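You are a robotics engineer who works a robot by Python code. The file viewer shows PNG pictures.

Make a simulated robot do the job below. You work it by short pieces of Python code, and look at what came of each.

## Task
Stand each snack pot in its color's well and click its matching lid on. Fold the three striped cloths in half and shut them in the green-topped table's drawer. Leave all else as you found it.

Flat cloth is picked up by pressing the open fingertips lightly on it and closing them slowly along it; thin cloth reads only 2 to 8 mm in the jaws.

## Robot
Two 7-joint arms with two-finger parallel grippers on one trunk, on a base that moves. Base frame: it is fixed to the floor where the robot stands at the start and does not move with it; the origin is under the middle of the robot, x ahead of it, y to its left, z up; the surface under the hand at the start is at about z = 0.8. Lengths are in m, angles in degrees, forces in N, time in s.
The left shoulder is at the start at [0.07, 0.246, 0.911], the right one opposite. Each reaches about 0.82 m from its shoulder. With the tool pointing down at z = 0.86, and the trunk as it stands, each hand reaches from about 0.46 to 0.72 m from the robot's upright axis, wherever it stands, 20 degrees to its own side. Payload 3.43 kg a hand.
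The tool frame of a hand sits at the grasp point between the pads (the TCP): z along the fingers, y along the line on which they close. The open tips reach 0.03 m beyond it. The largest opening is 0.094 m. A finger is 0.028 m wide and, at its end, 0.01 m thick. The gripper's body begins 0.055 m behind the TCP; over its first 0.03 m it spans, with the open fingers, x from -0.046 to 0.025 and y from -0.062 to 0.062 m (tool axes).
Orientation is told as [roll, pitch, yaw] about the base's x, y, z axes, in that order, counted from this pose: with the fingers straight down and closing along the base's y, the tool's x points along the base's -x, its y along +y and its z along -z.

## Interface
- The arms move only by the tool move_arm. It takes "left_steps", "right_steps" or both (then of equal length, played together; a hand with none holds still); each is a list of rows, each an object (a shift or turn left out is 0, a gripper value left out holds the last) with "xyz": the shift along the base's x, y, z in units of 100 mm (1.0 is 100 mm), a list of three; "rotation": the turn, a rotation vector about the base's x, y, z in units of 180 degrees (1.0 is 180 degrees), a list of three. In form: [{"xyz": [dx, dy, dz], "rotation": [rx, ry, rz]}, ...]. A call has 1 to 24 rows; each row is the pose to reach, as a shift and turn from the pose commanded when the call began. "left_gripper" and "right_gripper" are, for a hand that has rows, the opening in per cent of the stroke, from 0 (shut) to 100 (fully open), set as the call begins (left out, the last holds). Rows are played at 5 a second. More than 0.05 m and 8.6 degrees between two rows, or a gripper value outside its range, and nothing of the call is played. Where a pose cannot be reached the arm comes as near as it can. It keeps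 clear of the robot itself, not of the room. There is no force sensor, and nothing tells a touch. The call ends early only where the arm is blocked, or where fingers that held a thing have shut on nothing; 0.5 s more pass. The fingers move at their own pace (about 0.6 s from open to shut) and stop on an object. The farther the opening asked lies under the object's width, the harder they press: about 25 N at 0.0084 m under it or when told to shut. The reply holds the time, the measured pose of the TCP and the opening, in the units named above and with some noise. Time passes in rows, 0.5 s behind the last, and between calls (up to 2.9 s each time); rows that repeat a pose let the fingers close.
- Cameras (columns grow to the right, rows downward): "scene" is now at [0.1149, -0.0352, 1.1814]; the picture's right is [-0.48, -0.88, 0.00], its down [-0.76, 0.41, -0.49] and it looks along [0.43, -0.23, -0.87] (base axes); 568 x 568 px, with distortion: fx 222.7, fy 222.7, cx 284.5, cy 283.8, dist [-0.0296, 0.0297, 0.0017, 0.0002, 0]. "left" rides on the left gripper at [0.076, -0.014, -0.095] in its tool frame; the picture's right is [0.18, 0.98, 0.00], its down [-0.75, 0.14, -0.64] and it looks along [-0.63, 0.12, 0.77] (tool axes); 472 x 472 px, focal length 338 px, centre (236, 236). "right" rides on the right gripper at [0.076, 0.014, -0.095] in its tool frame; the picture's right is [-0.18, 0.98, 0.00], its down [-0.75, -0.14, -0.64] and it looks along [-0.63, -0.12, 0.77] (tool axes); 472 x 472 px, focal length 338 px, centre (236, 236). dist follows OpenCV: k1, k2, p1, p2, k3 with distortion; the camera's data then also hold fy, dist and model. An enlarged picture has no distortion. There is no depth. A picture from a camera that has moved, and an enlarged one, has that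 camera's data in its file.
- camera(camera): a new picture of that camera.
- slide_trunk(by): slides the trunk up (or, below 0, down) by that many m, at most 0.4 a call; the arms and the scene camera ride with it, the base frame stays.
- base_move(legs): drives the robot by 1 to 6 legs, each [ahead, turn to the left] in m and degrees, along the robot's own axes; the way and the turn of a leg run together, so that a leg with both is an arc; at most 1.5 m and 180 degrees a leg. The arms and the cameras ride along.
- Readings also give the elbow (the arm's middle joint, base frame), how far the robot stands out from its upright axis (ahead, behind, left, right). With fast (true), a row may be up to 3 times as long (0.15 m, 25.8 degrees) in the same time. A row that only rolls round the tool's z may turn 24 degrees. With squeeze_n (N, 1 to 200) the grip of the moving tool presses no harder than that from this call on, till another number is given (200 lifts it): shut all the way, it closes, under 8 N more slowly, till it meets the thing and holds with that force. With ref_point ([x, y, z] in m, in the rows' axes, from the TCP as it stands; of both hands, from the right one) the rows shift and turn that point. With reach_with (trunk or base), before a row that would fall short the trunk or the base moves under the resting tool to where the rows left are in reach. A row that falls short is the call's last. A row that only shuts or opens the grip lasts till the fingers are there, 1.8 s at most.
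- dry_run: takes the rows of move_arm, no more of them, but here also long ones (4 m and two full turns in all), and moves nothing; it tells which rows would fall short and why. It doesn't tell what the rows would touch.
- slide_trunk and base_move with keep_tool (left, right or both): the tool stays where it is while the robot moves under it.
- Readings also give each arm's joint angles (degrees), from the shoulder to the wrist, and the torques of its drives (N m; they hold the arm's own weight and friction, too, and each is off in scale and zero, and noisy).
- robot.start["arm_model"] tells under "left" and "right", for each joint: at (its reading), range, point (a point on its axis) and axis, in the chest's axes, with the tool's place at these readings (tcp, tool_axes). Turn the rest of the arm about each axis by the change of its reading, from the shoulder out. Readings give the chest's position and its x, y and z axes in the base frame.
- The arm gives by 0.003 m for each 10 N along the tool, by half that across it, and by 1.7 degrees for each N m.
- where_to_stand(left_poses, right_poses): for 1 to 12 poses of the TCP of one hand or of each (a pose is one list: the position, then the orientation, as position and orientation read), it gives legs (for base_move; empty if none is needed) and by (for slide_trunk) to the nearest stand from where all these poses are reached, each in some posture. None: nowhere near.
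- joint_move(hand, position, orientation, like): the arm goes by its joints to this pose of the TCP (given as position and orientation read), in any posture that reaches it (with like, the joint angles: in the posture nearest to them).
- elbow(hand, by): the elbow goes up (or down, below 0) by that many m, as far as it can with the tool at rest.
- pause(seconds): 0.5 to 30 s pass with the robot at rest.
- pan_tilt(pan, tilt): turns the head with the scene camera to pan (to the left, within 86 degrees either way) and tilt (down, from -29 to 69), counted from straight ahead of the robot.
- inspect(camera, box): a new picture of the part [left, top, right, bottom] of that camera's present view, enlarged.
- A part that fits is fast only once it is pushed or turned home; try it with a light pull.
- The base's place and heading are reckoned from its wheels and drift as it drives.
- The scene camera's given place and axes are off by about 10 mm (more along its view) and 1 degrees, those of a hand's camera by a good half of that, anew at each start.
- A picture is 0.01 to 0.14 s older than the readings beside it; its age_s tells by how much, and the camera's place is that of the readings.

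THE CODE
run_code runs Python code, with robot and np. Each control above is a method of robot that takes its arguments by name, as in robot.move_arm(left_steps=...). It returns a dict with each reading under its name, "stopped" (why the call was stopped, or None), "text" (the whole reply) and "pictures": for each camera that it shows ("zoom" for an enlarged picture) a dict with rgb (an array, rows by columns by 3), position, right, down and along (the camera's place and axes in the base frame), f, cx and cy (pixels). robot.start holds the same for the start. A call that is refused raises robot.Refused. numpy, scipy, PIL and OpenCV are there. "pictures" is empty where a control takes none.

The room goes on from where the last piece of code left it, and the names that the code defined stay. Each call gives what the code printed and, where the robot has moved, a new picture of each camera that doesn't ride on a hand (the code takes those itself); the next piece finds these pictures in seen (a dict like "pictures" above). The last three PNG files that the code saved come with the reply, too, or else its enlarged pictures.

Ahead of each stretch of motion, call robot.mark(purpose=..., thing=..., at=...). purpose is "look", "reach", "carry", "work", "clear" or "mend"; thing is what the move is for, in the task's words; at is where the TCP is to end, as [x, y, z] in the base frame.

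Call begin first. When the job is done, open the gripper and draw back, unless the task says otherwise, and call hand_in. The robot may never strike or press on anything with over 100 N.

Request:
begin()

```text
The code runs in /workdir/runs/start0.
clock: 0.0
left_position: [0.4227, -0.0321, 0.8381]
left_orientation: [0.1, 0.0, 0.1]
left_finger_gap: 0.094
left_joint angles: [123.0, 13.2, 75.1, 95.6, 91.7, 98.0, -134.2]
left_joint torques: [14.37, 3.28, 7.3, -4.53, 0.04, 0.22, -0.04]
left_elbow: [0.3161, 0.284, 1.062]
right_position: [0.3993, -0.4137, 0.8921]
right_orientation: [0.1, 0.0, 0.0]
right_finger_gap: 0.094
right_joint angles: [162.9, -16.7, -41.7, 110.2, 49.0, -82.3, -24.5]
right_joint torques: [8.94, -3.58, -4.46, -7.87, -0.03, -0.11, 0.18]
right_elbow: [0.175, -0.182, 1.175]
trunk travel left (down, up): [-0.491, 0.349]
robot x, y, heading: [0.0033, 0.0018, -0.2]
stands out: [0.48, 0.27, 0.35, 0.48]
chest position: [0.0001, -0.0001, 0.9109]
chest axes: [[1.0, 0.0, -0.0001], [0.0, 1.0, 0.0001], [0.0001, -0.0001, 1.0]]
head pan, tilt: [-28.4, 60.4]
at 0 s; pictures: scene
```

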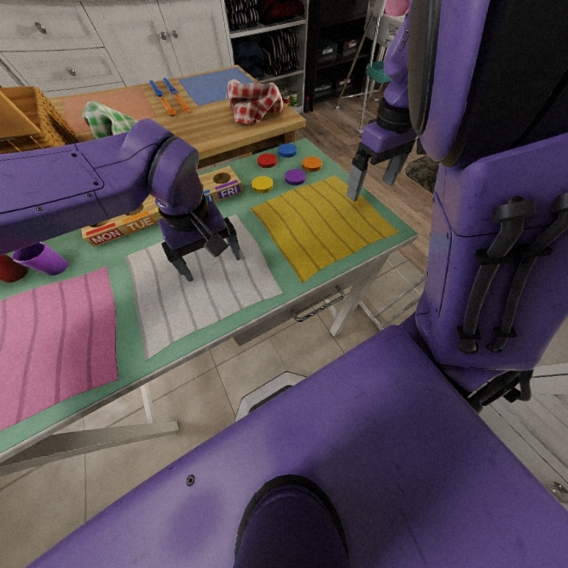

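```python
import json, numpy as np
from PIL import Image
s=robot.start
for k,v in s.items():
    if k in('pictures',): continue
    print(k, ':', v if k!='text' else '')
print({k:{kk:(vv if kk!='rgb' else vv.shape) for kk,vv in p.items()} for k,p in s['pictures'].items()})
print([m for m in dir(robot) if not m.startswith('_')])
L=robot.camera(camera='left'); R=robot.camera(camera='right')
Image.fromarray(L['pictures']['left']['rgb']).resize((944,944),Image.LANCZOS).save('l.png')
Image.fromarray(R['pictures']['right']['rgb']).resize((944,944),Image.LANCZOS).save('r.png')
Image.fromarray(s['pictures']['scene']['rgb']).resize((1136,1136),Image.LANCZOS).save('s.png')
print(L['text'])
```

```text
stopped : None
text : 
clock : 0.0
left_position : [0.4227, -0.0321, 0.8381]
left_orientation : [0.1, 0.0, 0.1]
left_finger_gap : 0.094
left_joint angles : [123.0, 13.2, 75.1, 95.6, 91.7, 98.0, -134.2]
left_joint torques : [14.37, 3.28, 7.3, -4.53, 0.04, 0.22, -0.04]
left_elbow : [0.3161, 0.284, 1.062]
right_position : [0.3993, -0.4137, 0.8921]
right_orientation : [0.1, 0.0, 0.0]
right_finger_gap : 0.094
right_joint angles : [162.9, -16.7, -41.7, 110.2, 49.0, -82.3, -24.5]
right_joint torques : [8.94, -3.58, -4.46, -7.87, -0.03, -0.11, 0.18]
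right_elbow : [0.175, -0.182, 1.175]
trunk travel left (down, up) : [-0.491, 0.349]
robot x, y, heading : [0.0033, 0.0018, -0.2]
stands out : [0.48, 0.27, 0.35, 0.48]
chest position : [0.0001, -0.0001, 0.9109]
chest axes : [[1.0, 0.0, -0.0001], [0.0, 1.0, 0.0001], [0.0001, -0.0001, 1.0]]
head pan, tilt : [-28.4, 60.4]
arm_model : {'left': {'at': [123.04, 13.17, 75.09, 95.55, 91.71, 98.01, -134.15], 'range': [[-66.0, 170.0], [-23.0, 147.0], [-147.0, 147.0], [2.0, 144.0], [-164.0, 164.0], [-164.0, 164.0], [-172.0, 172.0]], 'point': [[0.0699, 0.1772, 0.0001], [0.0699, 0.2464, 0.0], [0.1408, 0.2662, 0.0462], [0.3159, 0.2844, 0.1509], [0.367, 0.1859, 0.1507], [0.4226, -0.0321, 0.1173], [0.4226, -0.0321, 0.0623]], 'axis': [[0.0, -1.0, 0.0001], [-0.5453, 0.0001, 0.8382], [-0.8162, -0.2279, -0.5309], [0.4778, 0.2505, -0.842], [-0.2444, 0.9585, 0.1465], [0.6205, 0.6034, 0.5009], [-0.0002, -0.001, 1.0]], 'slides': [False, False, False, False, False, False, False], 'tcp': [0.4227, -0.0319, -0.0727], 'tool_axes': [[-1.0, -0.0012, -0.0002], [-0.0012, 1.0, 0.001], [0.0002, 0.001, -1.0]]}, 'right': {'at': [162.86, -16.69, -41.7, 110.24, 48.99, -82.26, -24.54], 'range': [[-66.0, 170.0], [-23.0, 147.0], [-147.0, 147.0], [2.0, 144.0], [-164.0, 164.0], [-164.0, 164.0], [-172.0, 172.0]], 'point': [[0.0699, -0.177, 0.0001], [0.0699, -0.2462, 0.0001], [0.0944, -0.2212, 0.0796], [0.1744, -0.1819, 0.264], [0.257, -0.2551, 0.2515], [0.3991, -0.4137, 0.1715], [0.3991, -0.4136, 0.1165]], 'axis': [[0.0, -1.0, 0.0001], [0.9556, 0.0, -0.2946], [0.2822, 0.2873, 0.9153], [0.5725, 0.7152, -0.4009], [0.6246, -0.6972, -0.3517], [-0.3599, -0.7872, -0.5008], [0.0, 0.0008, -1.0]], 'slides': [False, False, False, False, False, False, False], 'tcp': [0.3991, -0.4135, -0.0185], 'tool_axes': [[-1.0, 0.0004, 0.0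], [0.0004, 1.0, 0.0008], [0.0, 0.0008, -1.0]]}}
{'scene': {'position': array([ 0.1149, -0.0352,  1.1814]), 'right': array([-0.4759, -0.8795,  0.    ]), 'down': array([-0.7649,  0.4139, -0.4936]), 'along': array([ 0.4341, -0.2349, -0.8697]), 'f': 222.7, 'cx': 284.5, 'cy': 283.8, 'fy': 222.7, 'dist': array([-0.0296,  0.0297,  0.0017,  0.0002,  0.    ]), 'model': 'radial', 'age_s': 0.032, 'rgb': (568, 568, 3)}, 'right': {'position': array([ 0.3232, -0.3997,  0.9866]), 'right': array([1.841e-01, 9.829e-01, 8.000e-04]), 'down': array([ 0.7536, -0.1416,  0.642 ]), 'along': array([ 0.6311, -0.1177, -0.7668]), 'f': 337.8, 'cx': 236.0, 'cy': 236.0, 'age_s': 0.041, 'rgb': (472, 472, 3)}, 'left': {'position': array([ 0.346 , -0.0459,  0.933 ]), 'right': array([-1.857e-01,  9.826e-01,  9.000e-04]), 'down': array([0.7532, 0.1417, 0.6424]), 'along': array([ 0.631 ,  0.12  , -0.7664]), 'f': 337.8, 'cx': 236.0, 'cy': 236.0, 'age_s': 0.024, 'rgb': (472, 472, 3)}}
['Refused', 'start']
taken
at 0 s; pictures: l.png, r.png, s.png
```

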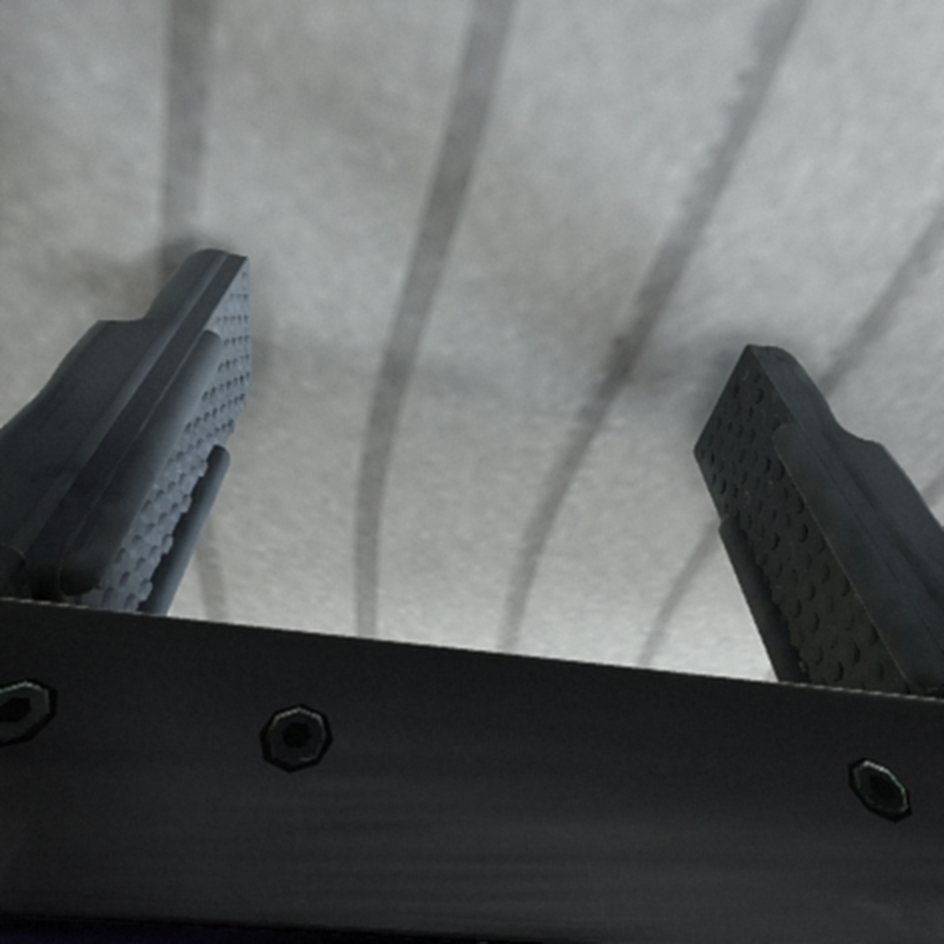

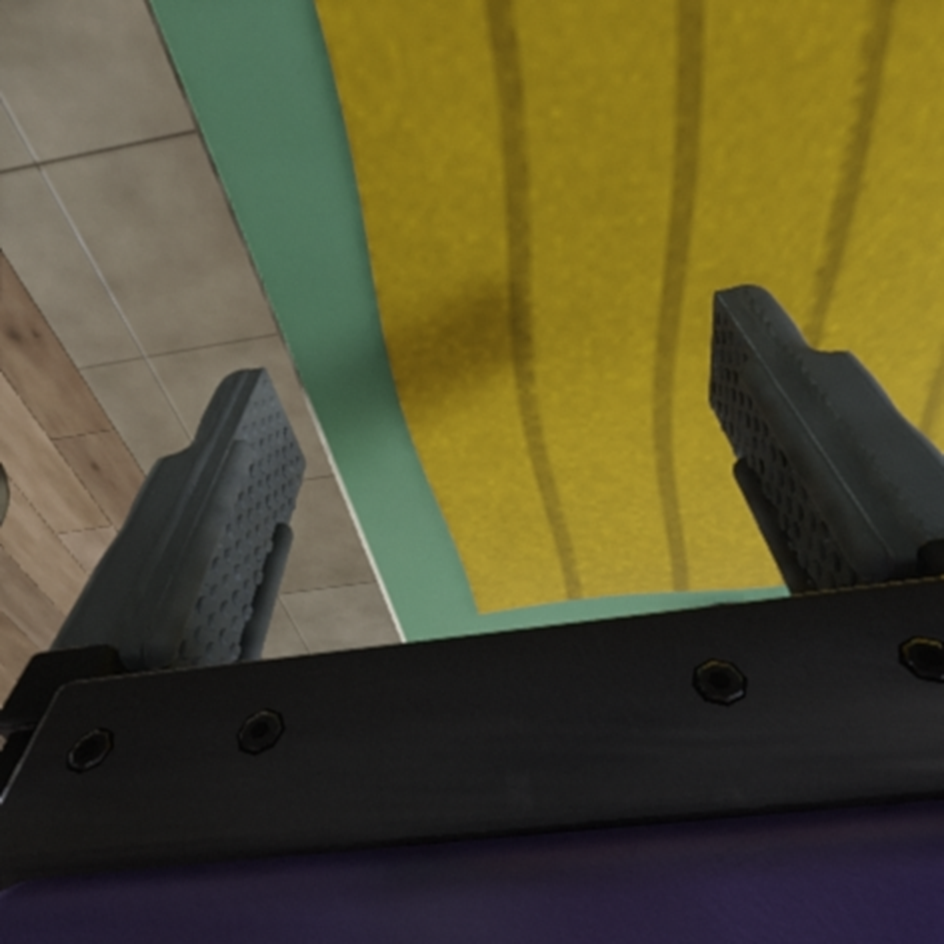

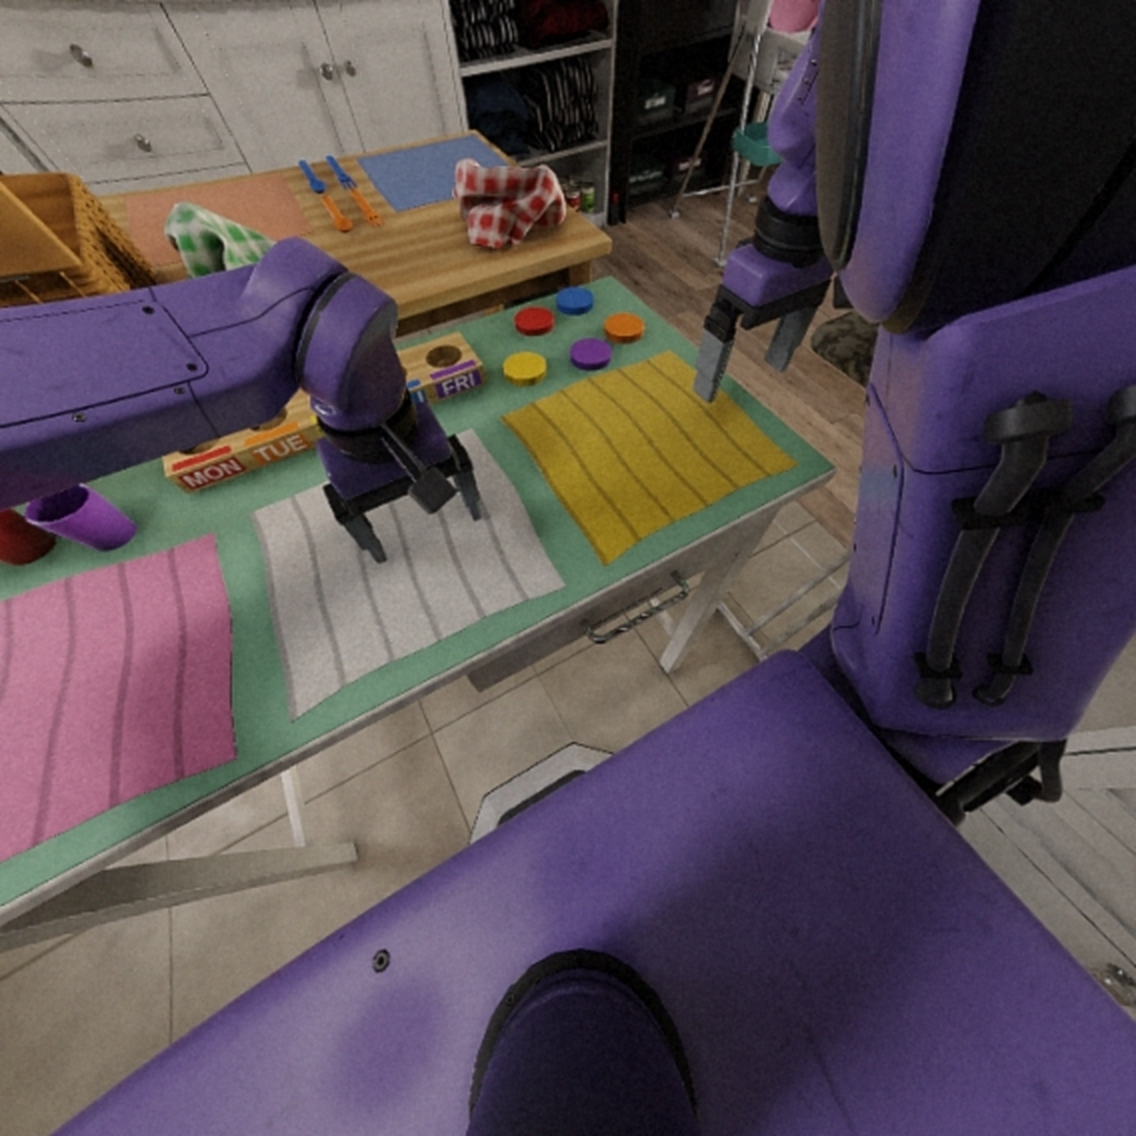

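```python
import cv2
from scipy.spatial.transform import Rotation as Rot
def ray(p,u,v):
    if 'dist' in p and p.get('dist') is not None and np.any(np.array(p['dist'])!=0):
        K=np.array([[p['f'],0,p['cx']],[0,p.get('fy',p['f']),p['cy']],[0,0,1.]])
        xy=cv2.undistortPointsIter(np.array([[[u,v]]],float),K,np.array(p['dist'],float),None,None,(3,100,1e-9))[0,0]
    else:
        xy=np.array([(u-p['cx'])/p['f'],(v-p['cy'])/p.get('fy',p['f'])])
    d=xy[0]*np.array(p['right'])+xy[1]*np.array(p['down'])+np.array(p['along'])
    return np.array(p['position'],float), d/np.linalg.norm(d)
def onz(p,u,v,z):
    o,d=ray(p,u,v); return o+d*(z-o[2])/d[2]
def proj(p,X):
    X=np.atleast_2d(np.array(X,float))-np.array(p['position'])
    c=np.stack([X@np.array(p['right']),X@np.array(p['down']),X@np.array(p['along'])],1)
    x=c[:,0]/c[:,2]; y=c[:,1]/c[:,2]
    if 'dist' in p and p.get('dist') is not None:
        k1,k2,p1,p2,k3=p['dist']; r2=x*x+y*y; rad=1+k1*r2+k2*r2**2+k3*r2**3
        x,y=x*rad+2*p1*x*y+p2*(r2+2*x*x), y*rad+p1*(r2+2*y*y)+2*p2*x*y
    return np.stack([p['f']*x+p['cx'],p.get('fy',p['f'])*y+p['cy']],1)
def tri(obs):
    A=np.zeros((3,3));b=np.zeros(3)
    for p,u,v in obs:
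        o,d=ray(p,u,v); M=np.eye(3)-np.outer(d,d); A+=M; b+=M@o
    X=np.linalg.solve(A,b)
    err=[np.linalg.norm(np.cross(X-ray(p,u,v)[0],ray(p,u,v)[1])) for p,u,v in obs]
    return X,np.round(err,4)
def save(p,name,scale=2):
    im=Image.fromarray(p['rgb']); im=im.resize((int(im.width*scale),int(im.height*scale)),Image.LANCZOS); im.save(name)
def zoom(cam,box,name=None,scale=None):
    r=robot.inspect(camera=cam,box=[int(b) for b in box]); p=r['pictures']['zoom']
    if name:
        save(p,name,scale or 1000/max(p['rgb'].shape[:2]))
    return p
np.set_printoptions(precision=4,suppress=True,linewidth=150)
S0=s['pictures']['scene']; L0=L['pictures']['left']; R0=R['pictures']['right']
for n,(u,v) in dict(tabFR=(833,470),tabBR=(610,277),tabFL=(0,908),wFL=(293,718),wFR=(566,586),wBL=(251,515),wBR=(472,430),yFL=(607,564),yFR=(797,464),yBL=(501,416),yBR=(672,351),pFR=(237,757),pBR=(215,533)).items():
    print(n,onz(S0,u/2,v/2,0.8))
Z0a=zoom('scene',[180,120,340,220],'z1.png')
print({k:(v if k!='rgb' else v.shape) for k,v in Z0a.items()})
Z0b=zoom('scene',[220,240,420,380],'z2.png')
robot.mark(purpose='look',thing='snack pots',at=[0.4227,-0.0321,0.8381])
r=robot.pan_tilt(pan=25,tilt=50)
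print(r['text'])
S1=robot.camera(camera='scene')['pictures']['scene']
save(S1,'s.png')
```

```text
tabFR [ 0.2751 -0.4625  0.8   ]
tabBR [ 0.7417 -0.4484  0.8   ]
tabFL [0.2578 0.3148 0.8   ]
wFL [0.2884 0.1318 0.8   ]
wFR [ 0.2887 -0.126   0.8   ]
wBL [0.5236 0.1288 0.8   ]
wBR [ 0.528  -0.1262  0.8   ]
yFL [ 0.291  -0.1732  0.8   ]
yFR [ 0.3013 -0.4326  0.8   ]
yBL [ 0.5334 -0.1667  0.8   ]
yBR [ 0.5394 -0.4259  0.8   ]
pFR [0.279  0.1767 0.8   ]
pBR [0.5171 0.1653 0.8   ]
{'position': array([ 0.1149, -0.0352,  1.1814]), 'right': array([-0.4759, -0.8795,  0.    ]), 'down': array([-0.7649,  0.4139, -0.4936]), 'along': array([ 0.4341, -0.2349, -0.8697]), 'f': 783.6, 'cx': 370.9, 'cy': 687.8, 'age_s': 0.032, 'rgb': (568, 568, 3)}
clock: 1.6
left_position: [0.4227, -0.0321, 0.8381]
left_orientation: [0.1, 0.0, 0.1]
left_finger_gap: 0.094
left_joint angles: [123.0, 13.2, 75.1, 95.6, 91.7, 98.0, -134.2]
left_joint torques: [14.48, 3.15, 7.21, -4.34, -0.01, 0.17, -0.07]
left_elbow: [0.3161, 0.284, 1.062]
right_position: [0.3993, -0.4137, 0.8921]
right_orientation: [0.1, 0.0, 0.0]
right_finger_gap: 0.094
right_joint angles: [162.9, -16.7, -41.7, 110.2, 49.0, -82.3, -24.5]
right_joint torques: [8.96, -3.66, -4.52, -8.15, -0.01, -0.11, 0.2]
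right_elbow: [0.175, -0.182, 1.175]
trunk travel left (down, up): [-0.491, 0.349]
robot x, y, heading: [0.0033, 0.0018, -0.2]
stands out: [0.48, 0.27, 0.35, 0.48]
chest position: [0.0001, -0.0001, 0.9109]
chest axes: [[1.0, 0.0, -0.0001], [0.0, 1.0, 0.0001], [0.0001, -0.0001, 1.0]]
head pan, tilt: [24.9, 50.0]
at 2 s; pictures: scene, z1.png, z2.png, s.png
```

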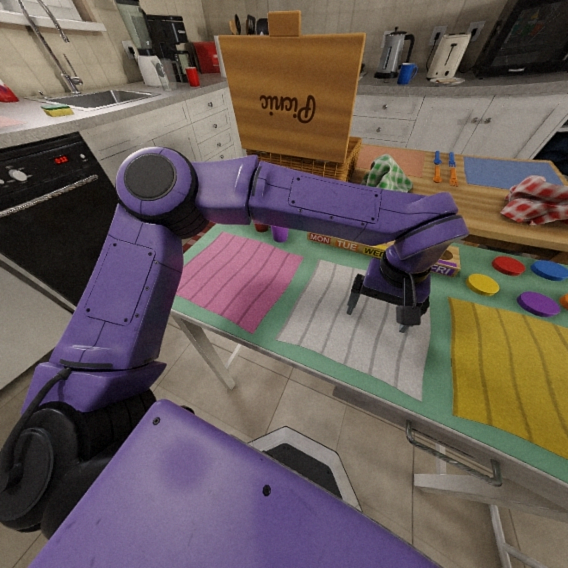

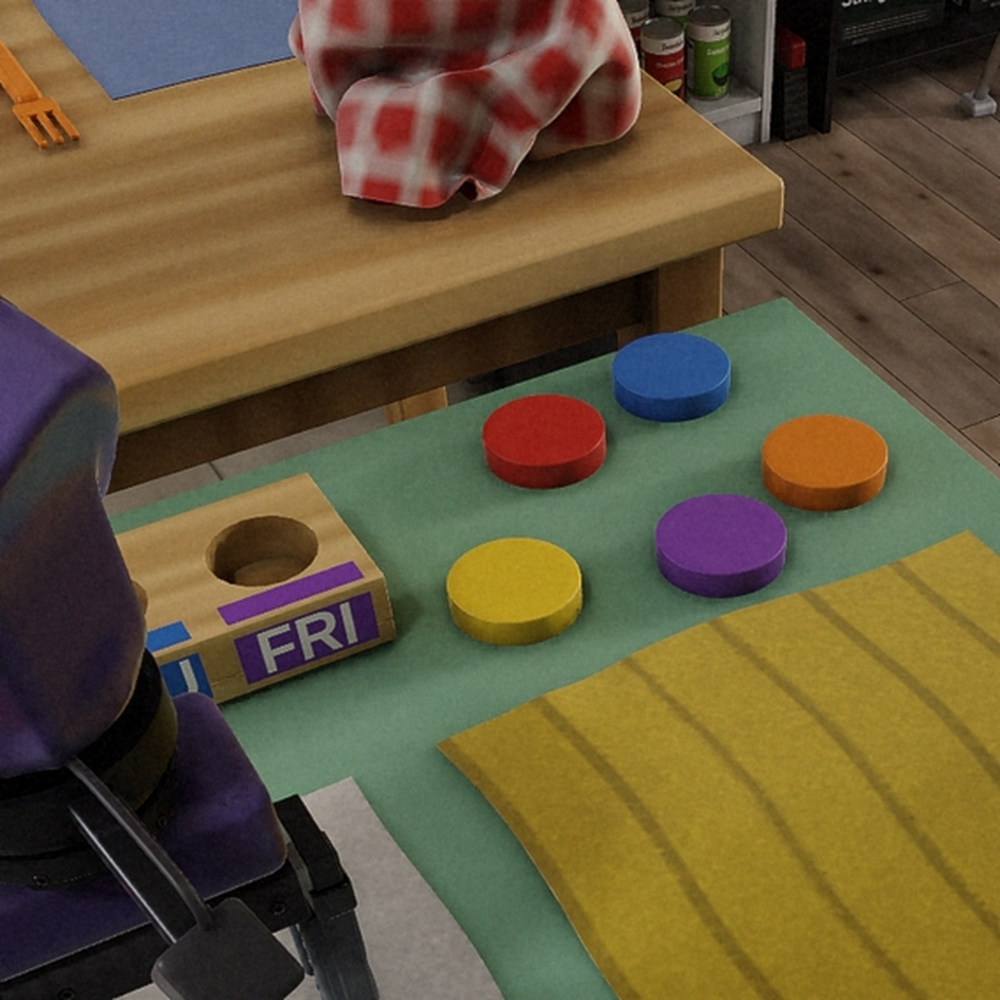

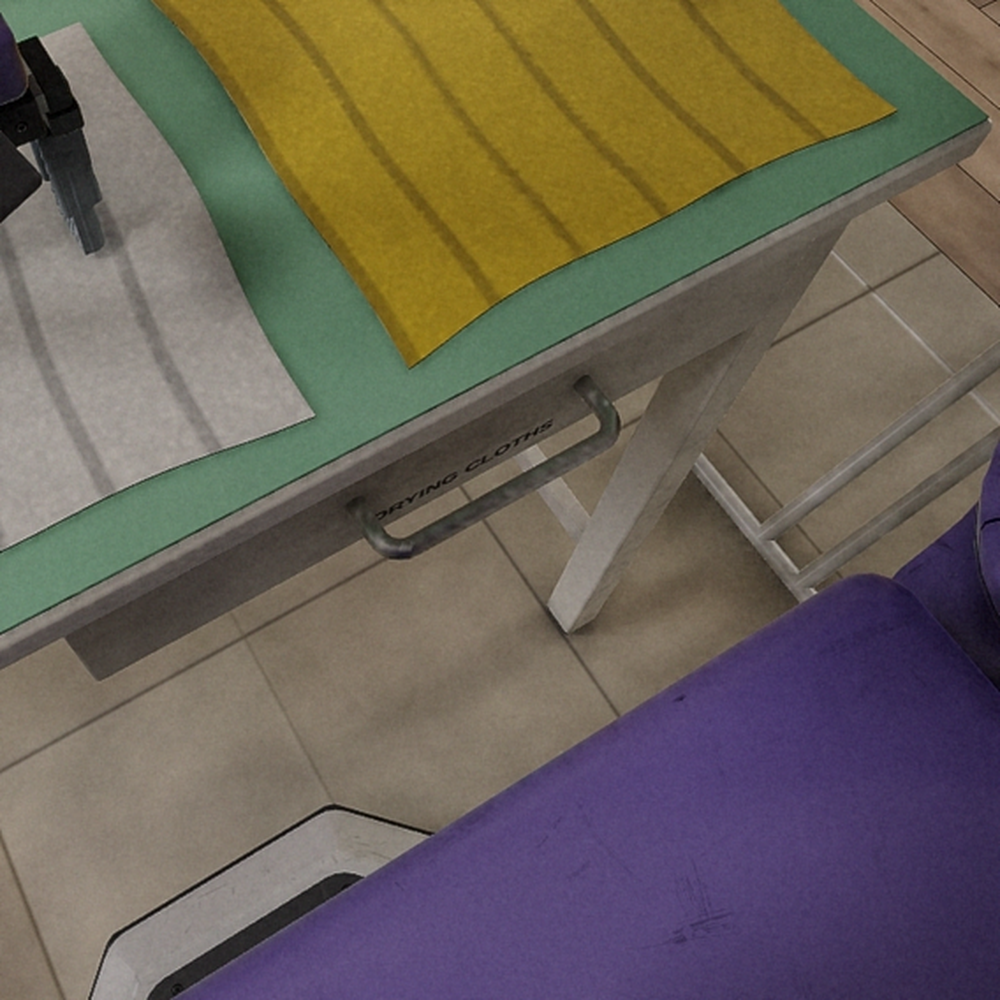

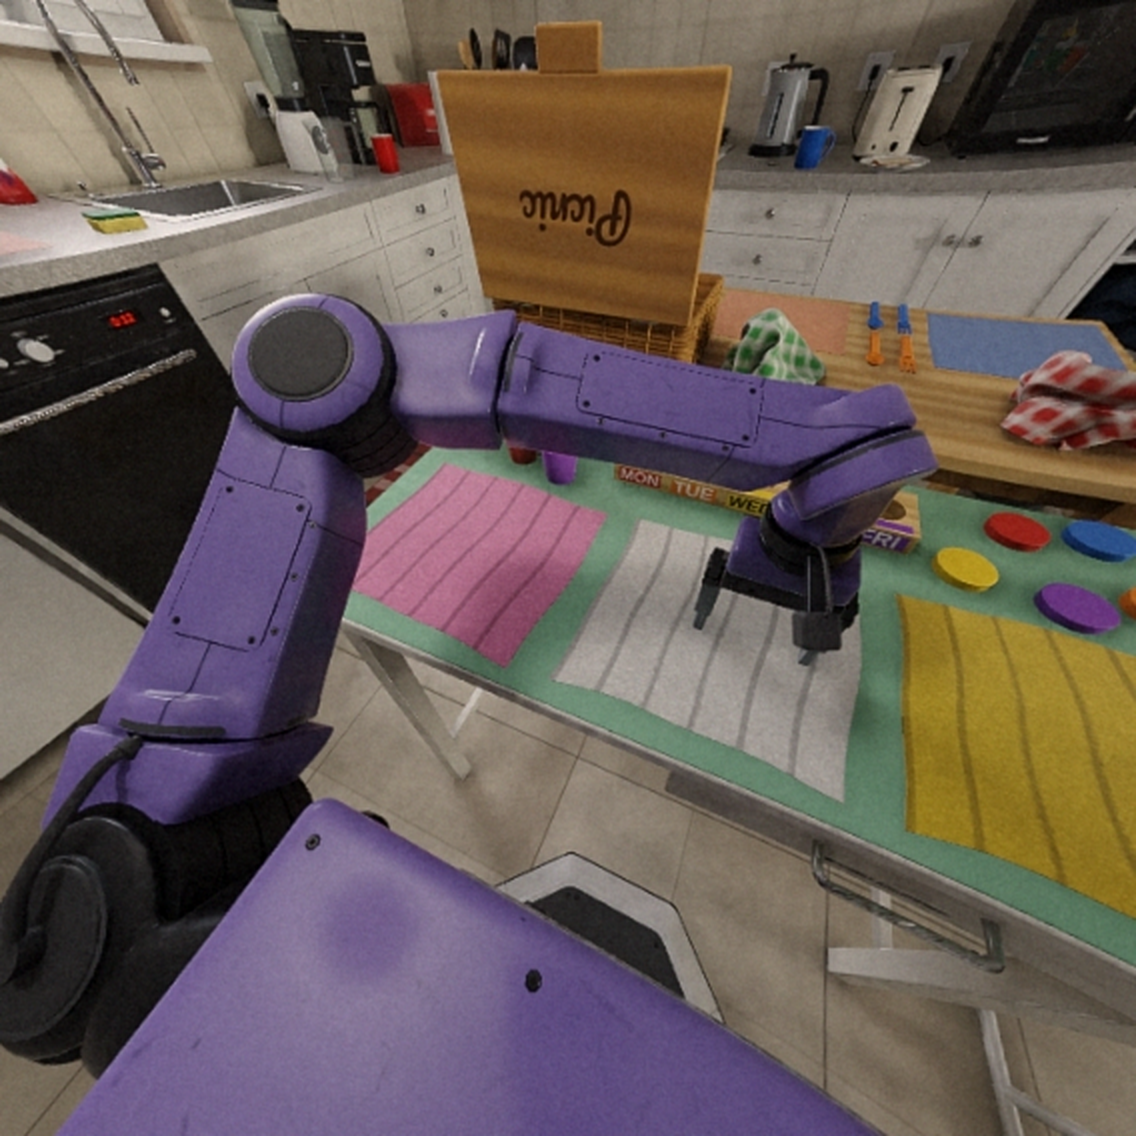

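```python
AM=s['arm_model']
def fk(h,q,full=False):
    m=AM[h]; R=np.eye(3); t=np.zeros(3); pts=[];axs=[]
    for i in range(7):
        a=np.array(m['axis'][i]);a=a/np.linalg.norm(a); p=np.array(m['point'][i])
        pts.append(R@p+t); axs.append(R@a)
        Ri=Rot.from_rotvec(a*np.radians(q[i]-m['at'][i])).as_matrix()
        t=R@(p-Ri@p)+t; R=R@Ri
    P=R@np.array(m['tcp'])+t; Rt=R@np.array(m['tool_axes']).T
    return (P,Rt,np.array(pts),np.array(axs)) if full else (P,Rt)
R_DOWN=np.diag([-1.,1,-1])
def ori2R(o): return Rot.from_euler('xyz',o,degrees=True).as_matrix()@R_DOWN
def R2ori(Rm): return Rot.from_matrix(Rm@R_DOWN.T).as_euler('xyz',degrees=True)
def ik(h,P,Rt,q0,it=100,margin=3):
    q=np.array(q0,float); rg=np.array(AM[h]['range'])
    for _ in range(it):
        p,Rr,pts,axs=fk(h,q,True)
        e=np.r_[P-p,0.3*Rot.from_matrix(Rt@Rr.T).as_rotvec()]
        if np.linalg.norm(e)<2e-4: return q,True
        J=np.vstack([np.cross(axs,p-pts).T,0.3*axs.T])
        dq=J.T@np.linalg.solve(J@J.T+1e-4*np.eye(6),e)
        lim=((q<=rg[:,0]+margin+1e-6)&(dq<0))|((q>=rg[:,1]-margin-1e-6)&(dq>0))
        if lim.any():
            J[:,lim]=0; dq=J.T@np.linalg.solve(J@J.T+1e-4*np.eye(6),e)
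        dq=np.degrees(dq); dq*=min(1,15/max(1e-9,np.abs(dq).max()))
        q=np.clip(q+dq,rg[:,0]+margin,rg[:,1]-margin)
    return q,False
q0=np.array(s['left_joint angles'])
import time;t0=time.time()
for hz in [0.911,1.0,1.1,1.2]:
    print('chest z',hz)
    for y in [-0.15,0,0.15,0.3,0.45]:
        row=''
        for x in np.arange(0.25,0.80,0.05):
            q,ok=ik('left',np.array([x,y,0.84-hz]),R_DOWN,q0,60)
            row+='#' if ok else '.'
        print('  y',y,row)
print(time.time()-t0)
```

```text
chest z 0.911
  y -0.15 ######.....
  y 0 #######....
  y 0.15 .######....
  y 0.3 ...........
  y 0.45 ...........
chest z 1.0
  y -0.15 ######.....
  y 0 ########...
  y 0.15 ..######...
  y 0.3 ..###......
  y 0.45 ...........
chest z 1.1
  y -0.15 ######.....
  y 0 ########...
  y 0.15 ..######...
  y 0.3 ..#####....
  y 0.45 ...........
chest z 1.2
  y -0.15 ######.....
  y 0 ########...
  y 0.15 .#######...
  y 0.3 .######....
  y 0.45 ##.........
1.8254609107971191
at 2 s; pictures: none, as the robot has not moved
```

```python
def yawR(y): return ori2R([0,0,y])
for tgt in [(0.45,0.2,0.95),(0.45,0.4,0.95),(0.6,0.3,0.86),(0.7,0.4,0.86),(0.64,0.1,0.88),(0.64,-0.1,0.88)]:
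    for yaw in [-90,-45,0,45,90]:
        q,ok=ik('left',np.array(tgt)-[0,0,0.911],yawR(yaw),q0,100)
        print(tgt,yaw,ok,q.round(0), (fk('left',q,True)[2][3]+[0,0,0.911]).round(2))
d=robot.dry_run(left_steps=[{'xyz':[0.3,4.0,1.2]}])
print(d['text'])
d=robot.dry_run(left_steps=[{'xyz':[0.3,4.0,1.2],'rotation':[0,0,0.25]}])
print(d['text'])
```

```text
(0.45, 0.2, 0.95) -90 False [ 167.   12.   25.  135.   88.   25. -169.] [0.16 0.3  1.18]
(0.45, 0.2, 0.95) -45 False [ 153.   52.   56.  119.   91.   93. -169.] [0.17 0.46 1.08]
(0.45, 0.2, 0.95) 0 False [ 152.   43.   52.  101.   95.  112. -169.] [0.19 0.43 1.1 ]
(0.45, 0.2, 0.95) 45 True [ 143.   45.   63.  100.   86.  120. -127.] [0.22 0.43 1.08]
(0.45, 0.2, 0.95) 90 True [143.  45.  62. 100.  87. 119. -82.] [0.21 0.43 1.08]
(0.45, 0.4, 0.95) -90 True [164. -10. -34.  94.  45. -93. -98.] [0.17 0.21 1.18]
(0.45, 0.4, 0.95) -45 False [ 167.   43.   23.  123.   87.   73. -169.] [0.15 0.43 1.12]
(0.45, 0.4, 0.95) 0 False [ 167.   54.   28.  106.   89.  103. -169.] [0.14 0.47 1.08]
(0.45, 0.4, 0.95) 45 True [ 155.   65.   47.   94.   64.  136. -163.] [0.15 0.5  1.03]
(0.45, 0.4, 0.95) 90 True [ 155.   65.   47.   94.   64.  136. -118.] [0.15 0.5  1.03]
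(0.6, 0.3, 0.86) -90 False [ 167.   12.   -5.  107.   81.    4. -164.] [0.16 0.31 1.18]
(0.6, 0.3, 0.86) -45 False [ 166.   44.   11.  100.   84.   63. -169.] [0.15 0.44 1.11]
(0.6, 0.3, 0.86) 0 False [ 139.   43.   41.   83.   92.   91. -169.] [0.23 0.43 1.07]
(0.6, 0.3, 0.86) 45 True [ 125.   37.   55.   68.   85.  109. -148.] [0.28 0.4  1.04]
(0.6, 0.3, 0.86) 90 True [ 125.   37.   55.   68.   85.  109. -103.] [0.28 0.4  1.04]
(0.7, 0.4, 0.86) -90 False [ 167.   27.   -5.   91.   85.    8. -169.] [0.16 0.38 1.15]
(0.7, 0.4, 0.86) -45 False [ 167.   38.    5.   87.   86.   48. -169.] [0.15 0.42 1.13]
(0.7, 0.4, 0.86) 0 False [ 132.   40.   38.   69.   91.   81. -169.] [0.26 0.42 1.05]
(0.7, 0.4, 0.86) 45 False [ 115.   25.   40.   30.   99.  106. -169.] [0.32 0.35 1.01]
(0.7, 0.4, 0.86) 90 False [ 106.   14.   34.    5.  104.  120. -144.] [0.35 0.3  0.96]
(0.64, 0.1, 0.88) -90 False [ 155.   11.   23.  107.   76.   21. -169.] [0.22 0.29 1.16]
(0.64, 0.1, 0.88) -45 False [ 122.   28.   67.   91.   75.   83. -169.] [0.3  0.36 1.04]
(0.64, 0.1, 0.88) 0 False [ 117.   17.   70.   57.   81.  107. -169.] [0.33 0.31 1.03]
(0.64, 0.1, 0.88) 45 True [ 116.    3.   59.   38.   90.  116. -145.] [0.34 0.24 1.03]
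(0.64, 0.1, 0.88) 90 True [ 116.    3.   59.   38.   90.  116. -100.] [0.34 0.24 1.03]
(0.64, -0.1, 0.88) -90 False [ 139.   13.   53.   88.   77.   49. -169.] [0.27 0.29 1.12]
(0.64, -0.1, 0.88) -45 False [ 115.    5.   78.   64.   77.   88. -169.] [0.34 0.24 1.03]
(0.64, -0.1, 0.88) 0 False [ 115.  -17.   60.   28.   98.  106. -169.] [0.32 0.14 1.01]
(0.64, -0.1, 0.88) 45 False [ 106.  -20.   90.   19.   59.  120. -136.] [0.32 0.12 0.98]
(0.64, -0.1, 0.88) 90 False [106. -20.  90.  19.  59. 120. -91.] [0.32 0.12 0.98]
left hand would fall short: row 1 (row 1: joint 7 at its end (1 is at the shoulder); short by 0.134 m and 1.0 degrees; another posture of the arm reaches the last pose; with reach_with the robot looks for a place from which the rows are in reach)
every row is in reach
at 2 s; pictures: scene
```

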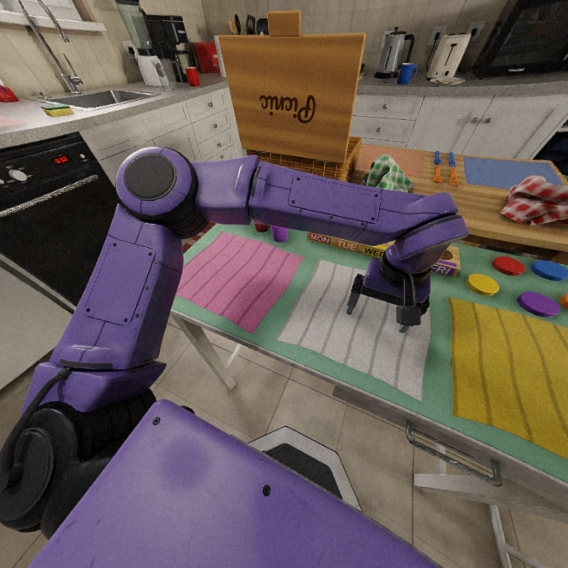

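```python
robot.mark(purpose='reach',thing='snack pots',at=[0.4227,-0.0321,1.008])
r=robot.slide_trunk(by=0.17)
print(r['text'])
S2=robot.camera(camera='scene')['pictures']['scene']
save(S2,'s.png')
print({k:v for k,v in S2.items() if k!='rgb'})
```

```text
clock: 4.2
left_position: [0.4229, -0.0318, 1.0074]
left_orientation: [0.1, 0.0, 0.1]
left_finger_gap: 0.094
left_joint angles: [123.0, 13.2, 75.0, 95.6, 91.7, 98.0, -134.1]
left_joint torques: [14.17, 3.42, 7.72, -4.53, 0.06, 0.29, -0.07]
left_elbow: [0.316, 0.285, 1.232]
right_position: [0.3999, -0.4136, 1.0615]
right_orientation: [0.1, 0.0, 0.0]
right_finger_gap: 0.094
right_joint angles: [162.8, -16.6, -41.6, 110.2, 49.0, -82.1, -24.5]
right_joint torques: [9.11, -3.27, -4.68, -8.14, -0.02, -0.16, 0.23]
right_elbow: [0.175, -0.182, 1.345]
trunk travel left (down, up): [-0.661, 0.179]
robot x, y, heading: [0.0033, 0.0018, -0.2]
stands out: [0.48, 0.27, 0.35, 0.48]
chest position: [0.0002, -0.0001, 1.0809]
chest axes: [[1.0, 0.0, -0.0002], [0.0, 1.0, 0.0001], [0.0002, -0.0001, 1.0]]
head pan, tilt: [24.9, 50.0]
{'position': array([0.1289, 0.0364, 1.366 ]), 'right': array([ 0.4216, -0.9068, -0.0002]), 'down': array([-0.6947, -0.3228, -0.6428]), 'along': array([ 0.5828,  0.2712, -0.766 ]), 'f': 222.7, 'cx': 284.5, 'cy': 283.8, 'fy': 222.7, 'dist': array([-0.0296,  0.0297,  0.0017,  0.0002,  0.    ]), 'model': 'radial', 'age_s': 0.022}
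at 4 s; pictures: scene, s.png
```

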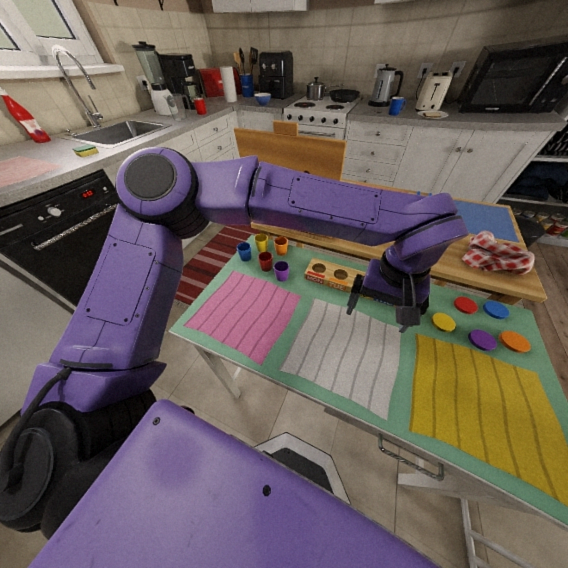

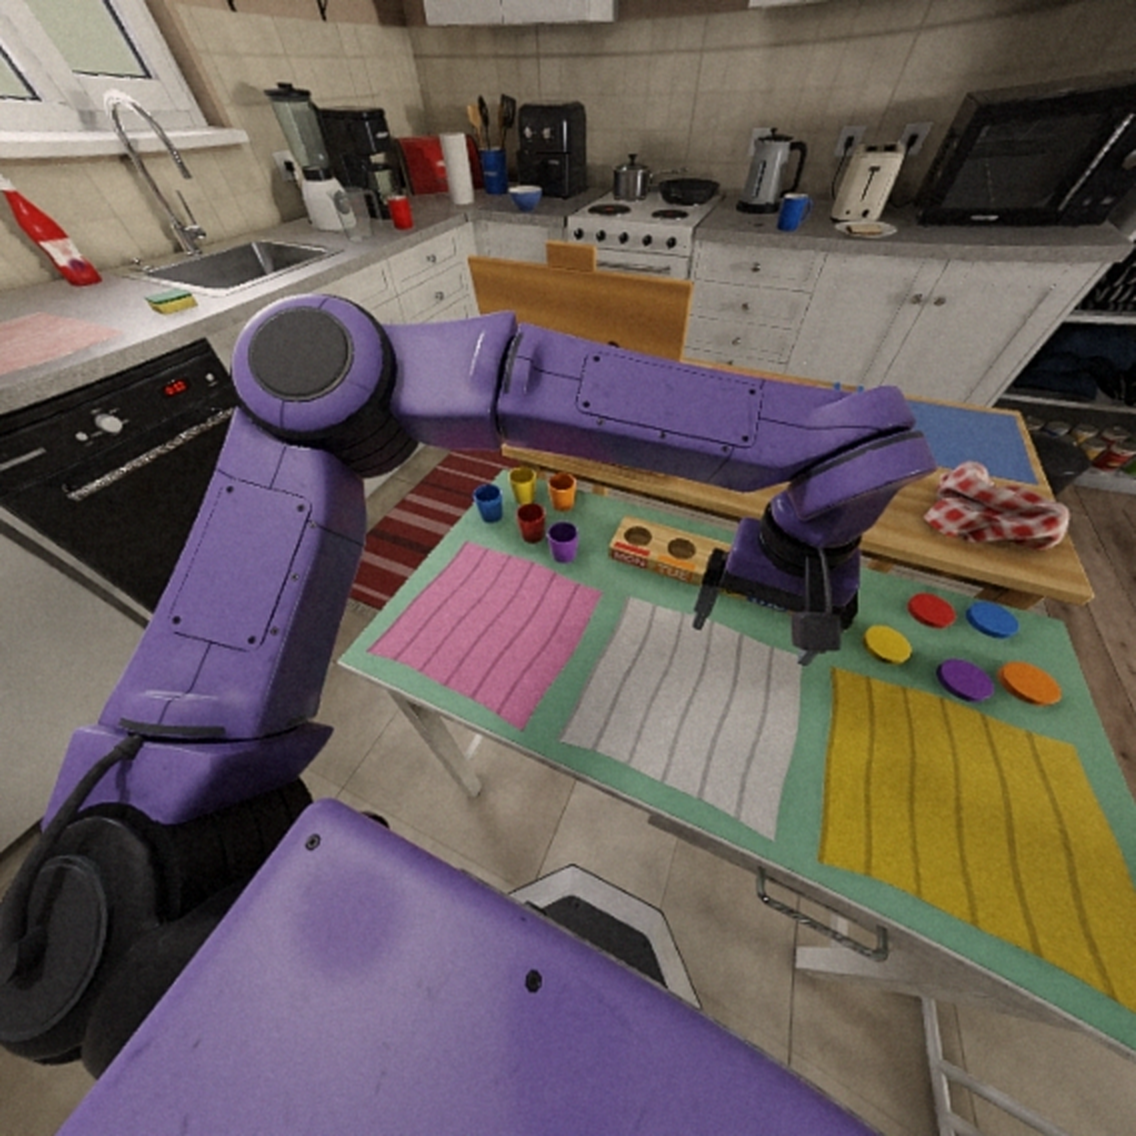

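```python
Z2a=zoom('scene',[225,220,320,315],'z1.png')
Z2b=zoom('scene',[290,235,385,330],'z2.png')
L2=robot.camera(camera='left')['pictures']['left']; R2=robot.camera(camera='right')['pictures']['right']
im=Image.new('RGB',(1888,944)); im.paste(Image.fromarray(L2['rgb']).resize((944,944),Image.LANCZOS),(0,0)); im.paste(Image.fromarray(R2['rgb']).resize((944,944),Image.LANCZOS),(944,0)); im.save('h.png')
```

```text
at 4 s; pictures: z1.png, z2.png, h.png
```

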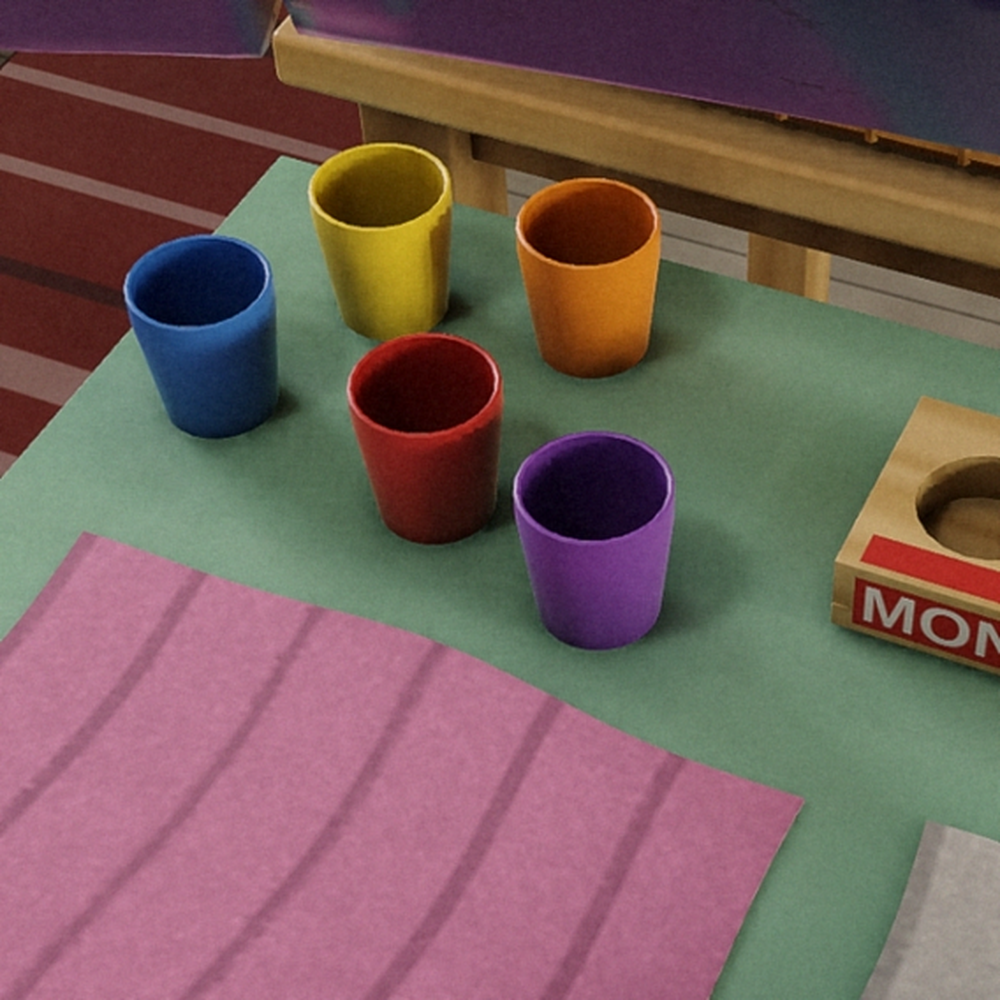

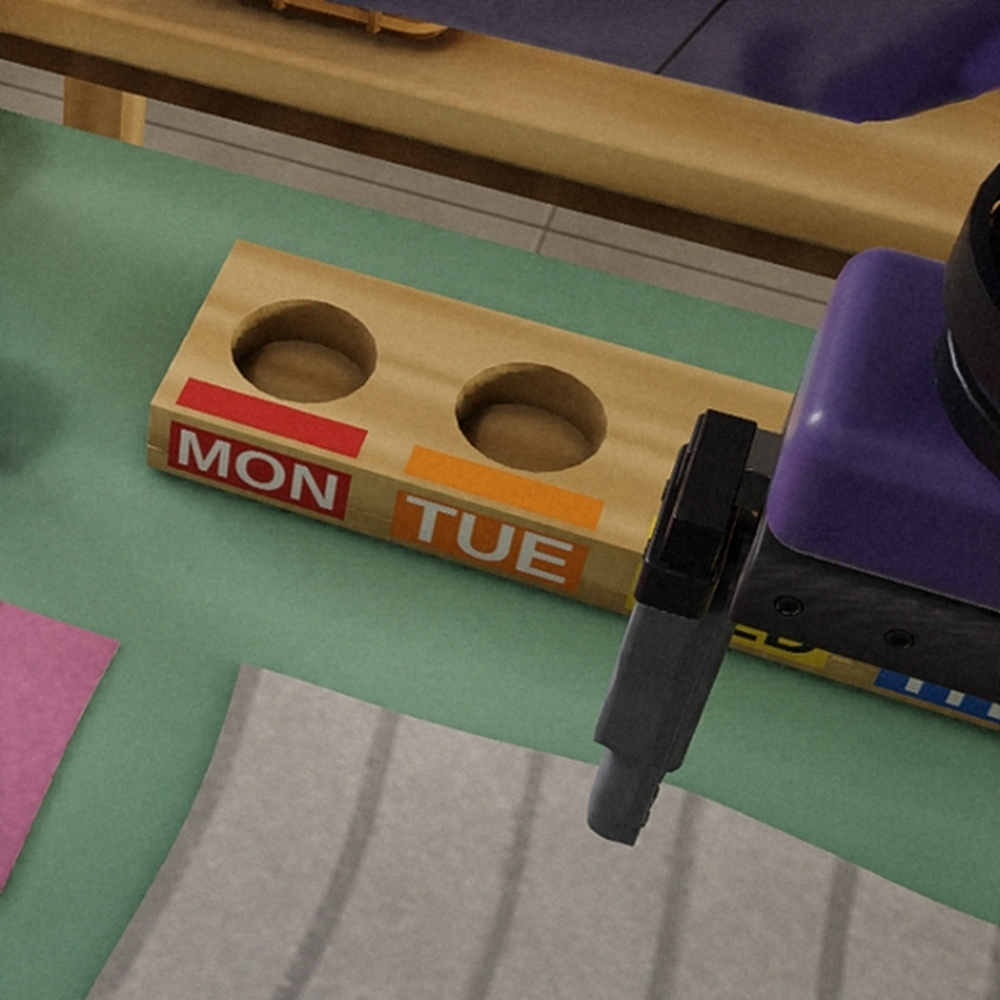

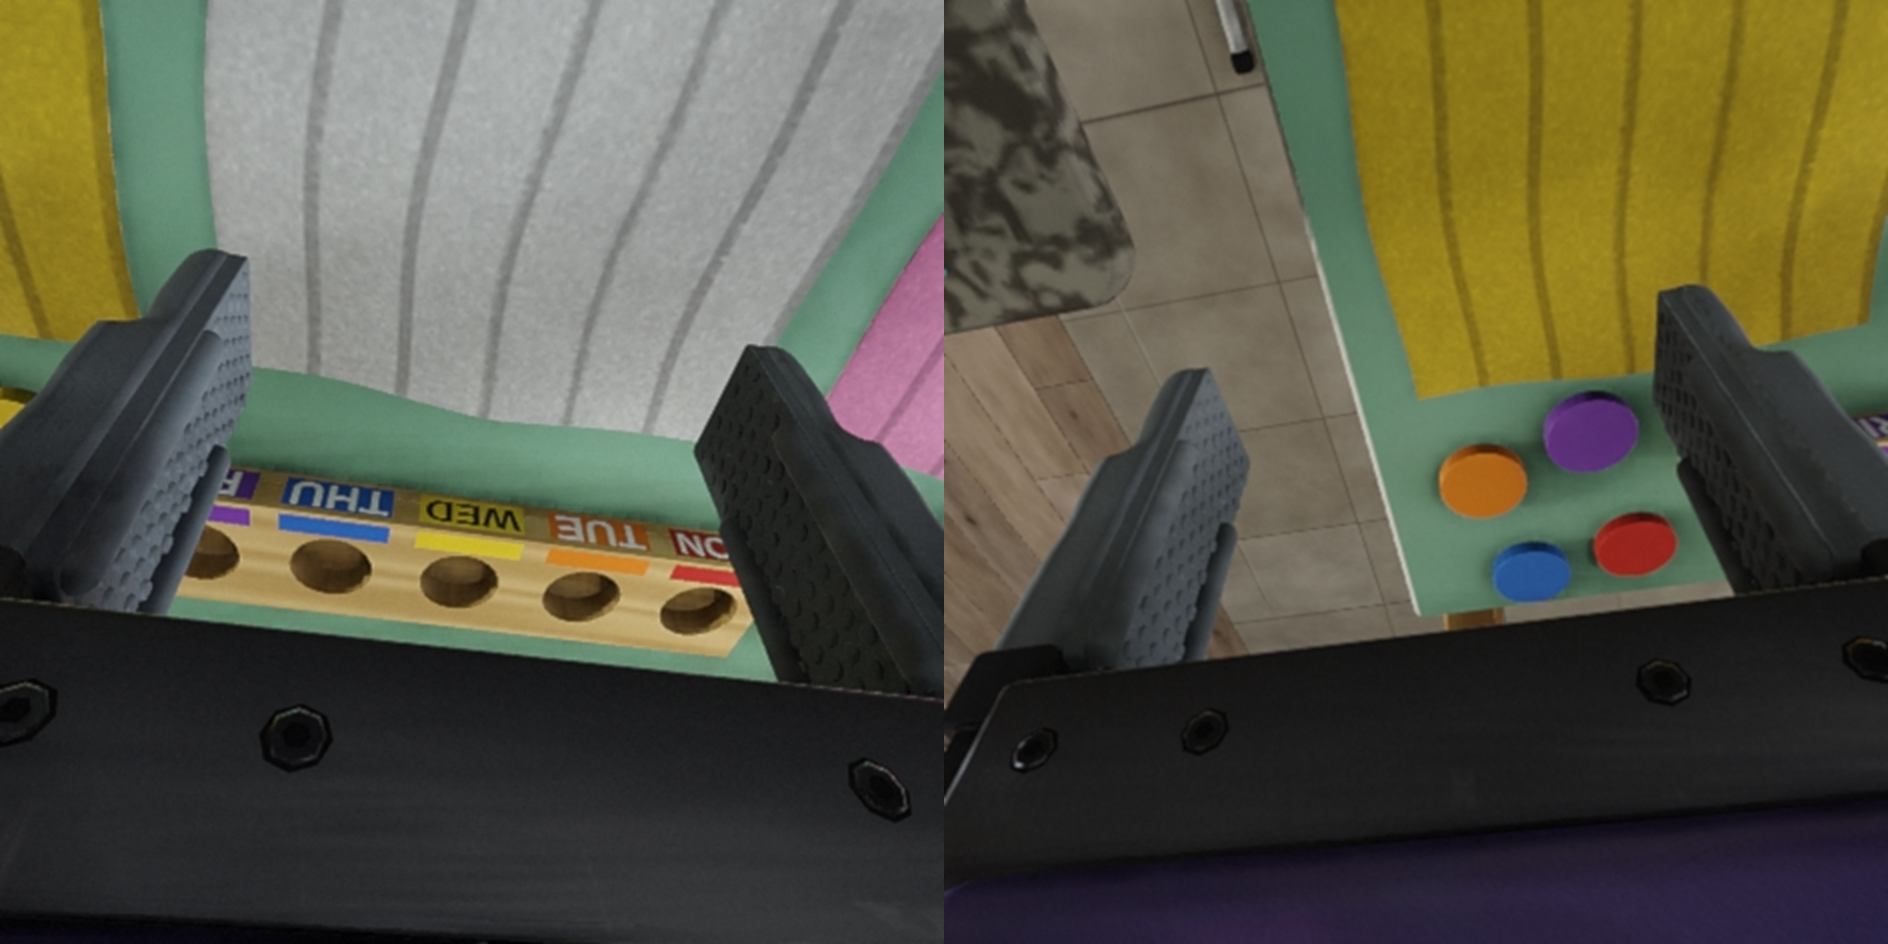

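```python
ZL2=zoom('left',[85,130,395,440],'z1.png')
ZR2=zoom('right',[215,165,395,345],'z2.png')
Z2c=zoom('scene',[405,280,545,420],'z3.png')
for z in (ZL2,ZR2,Z2c): print({k:(v if k!='rgb' else v.shape) for k,v in z.items()})
```

```text
{'position': array([ 0.3463, -0.0457,  1.1022]), 'right': array([-0.1861,  0.9825,  0.0015]), 'down': array([0.7534, 0.1417, 0.6421]), 'along': array([ 0.6306,  0.1207, -0.7666]), 'f': 514.3, 'cx': 229.9, 'cy': 161.4, 'age_s': 0.048, 'rgb': (472, 472, 3)}
{'position': array([ 0.3239, -0.3995,  1.1559]), 'right': array([0.1844, 0.9829, 0.0011]), 'down': array([ 0.7536, -0.1421,  0.6418]), 'along': array([ 0.631 , -0.1175, -0.7668]), 'f': 885.7, 'cx': 55.1, 'cy': 186.2, 'age_s': 0.031, 'rgb': (472, 472, 3)}
{'position': array([0.1289, 0.0364, 1.366 ]), 'right': array([ 0.4216, -0.9068, -0.0002]), 'down': array([-0.6947, -0.3228, -0.6428]), 'along': array([ 0.5828,  0.2712, -0.766 ]), 'f': 898.7, 'cx': -478.6, 'cy': 17.0, 'age_s': 0.022, 'rgb': (568, 568, 3)}
at 4 s; pictures: z1.png, z2.png, z3.png
```

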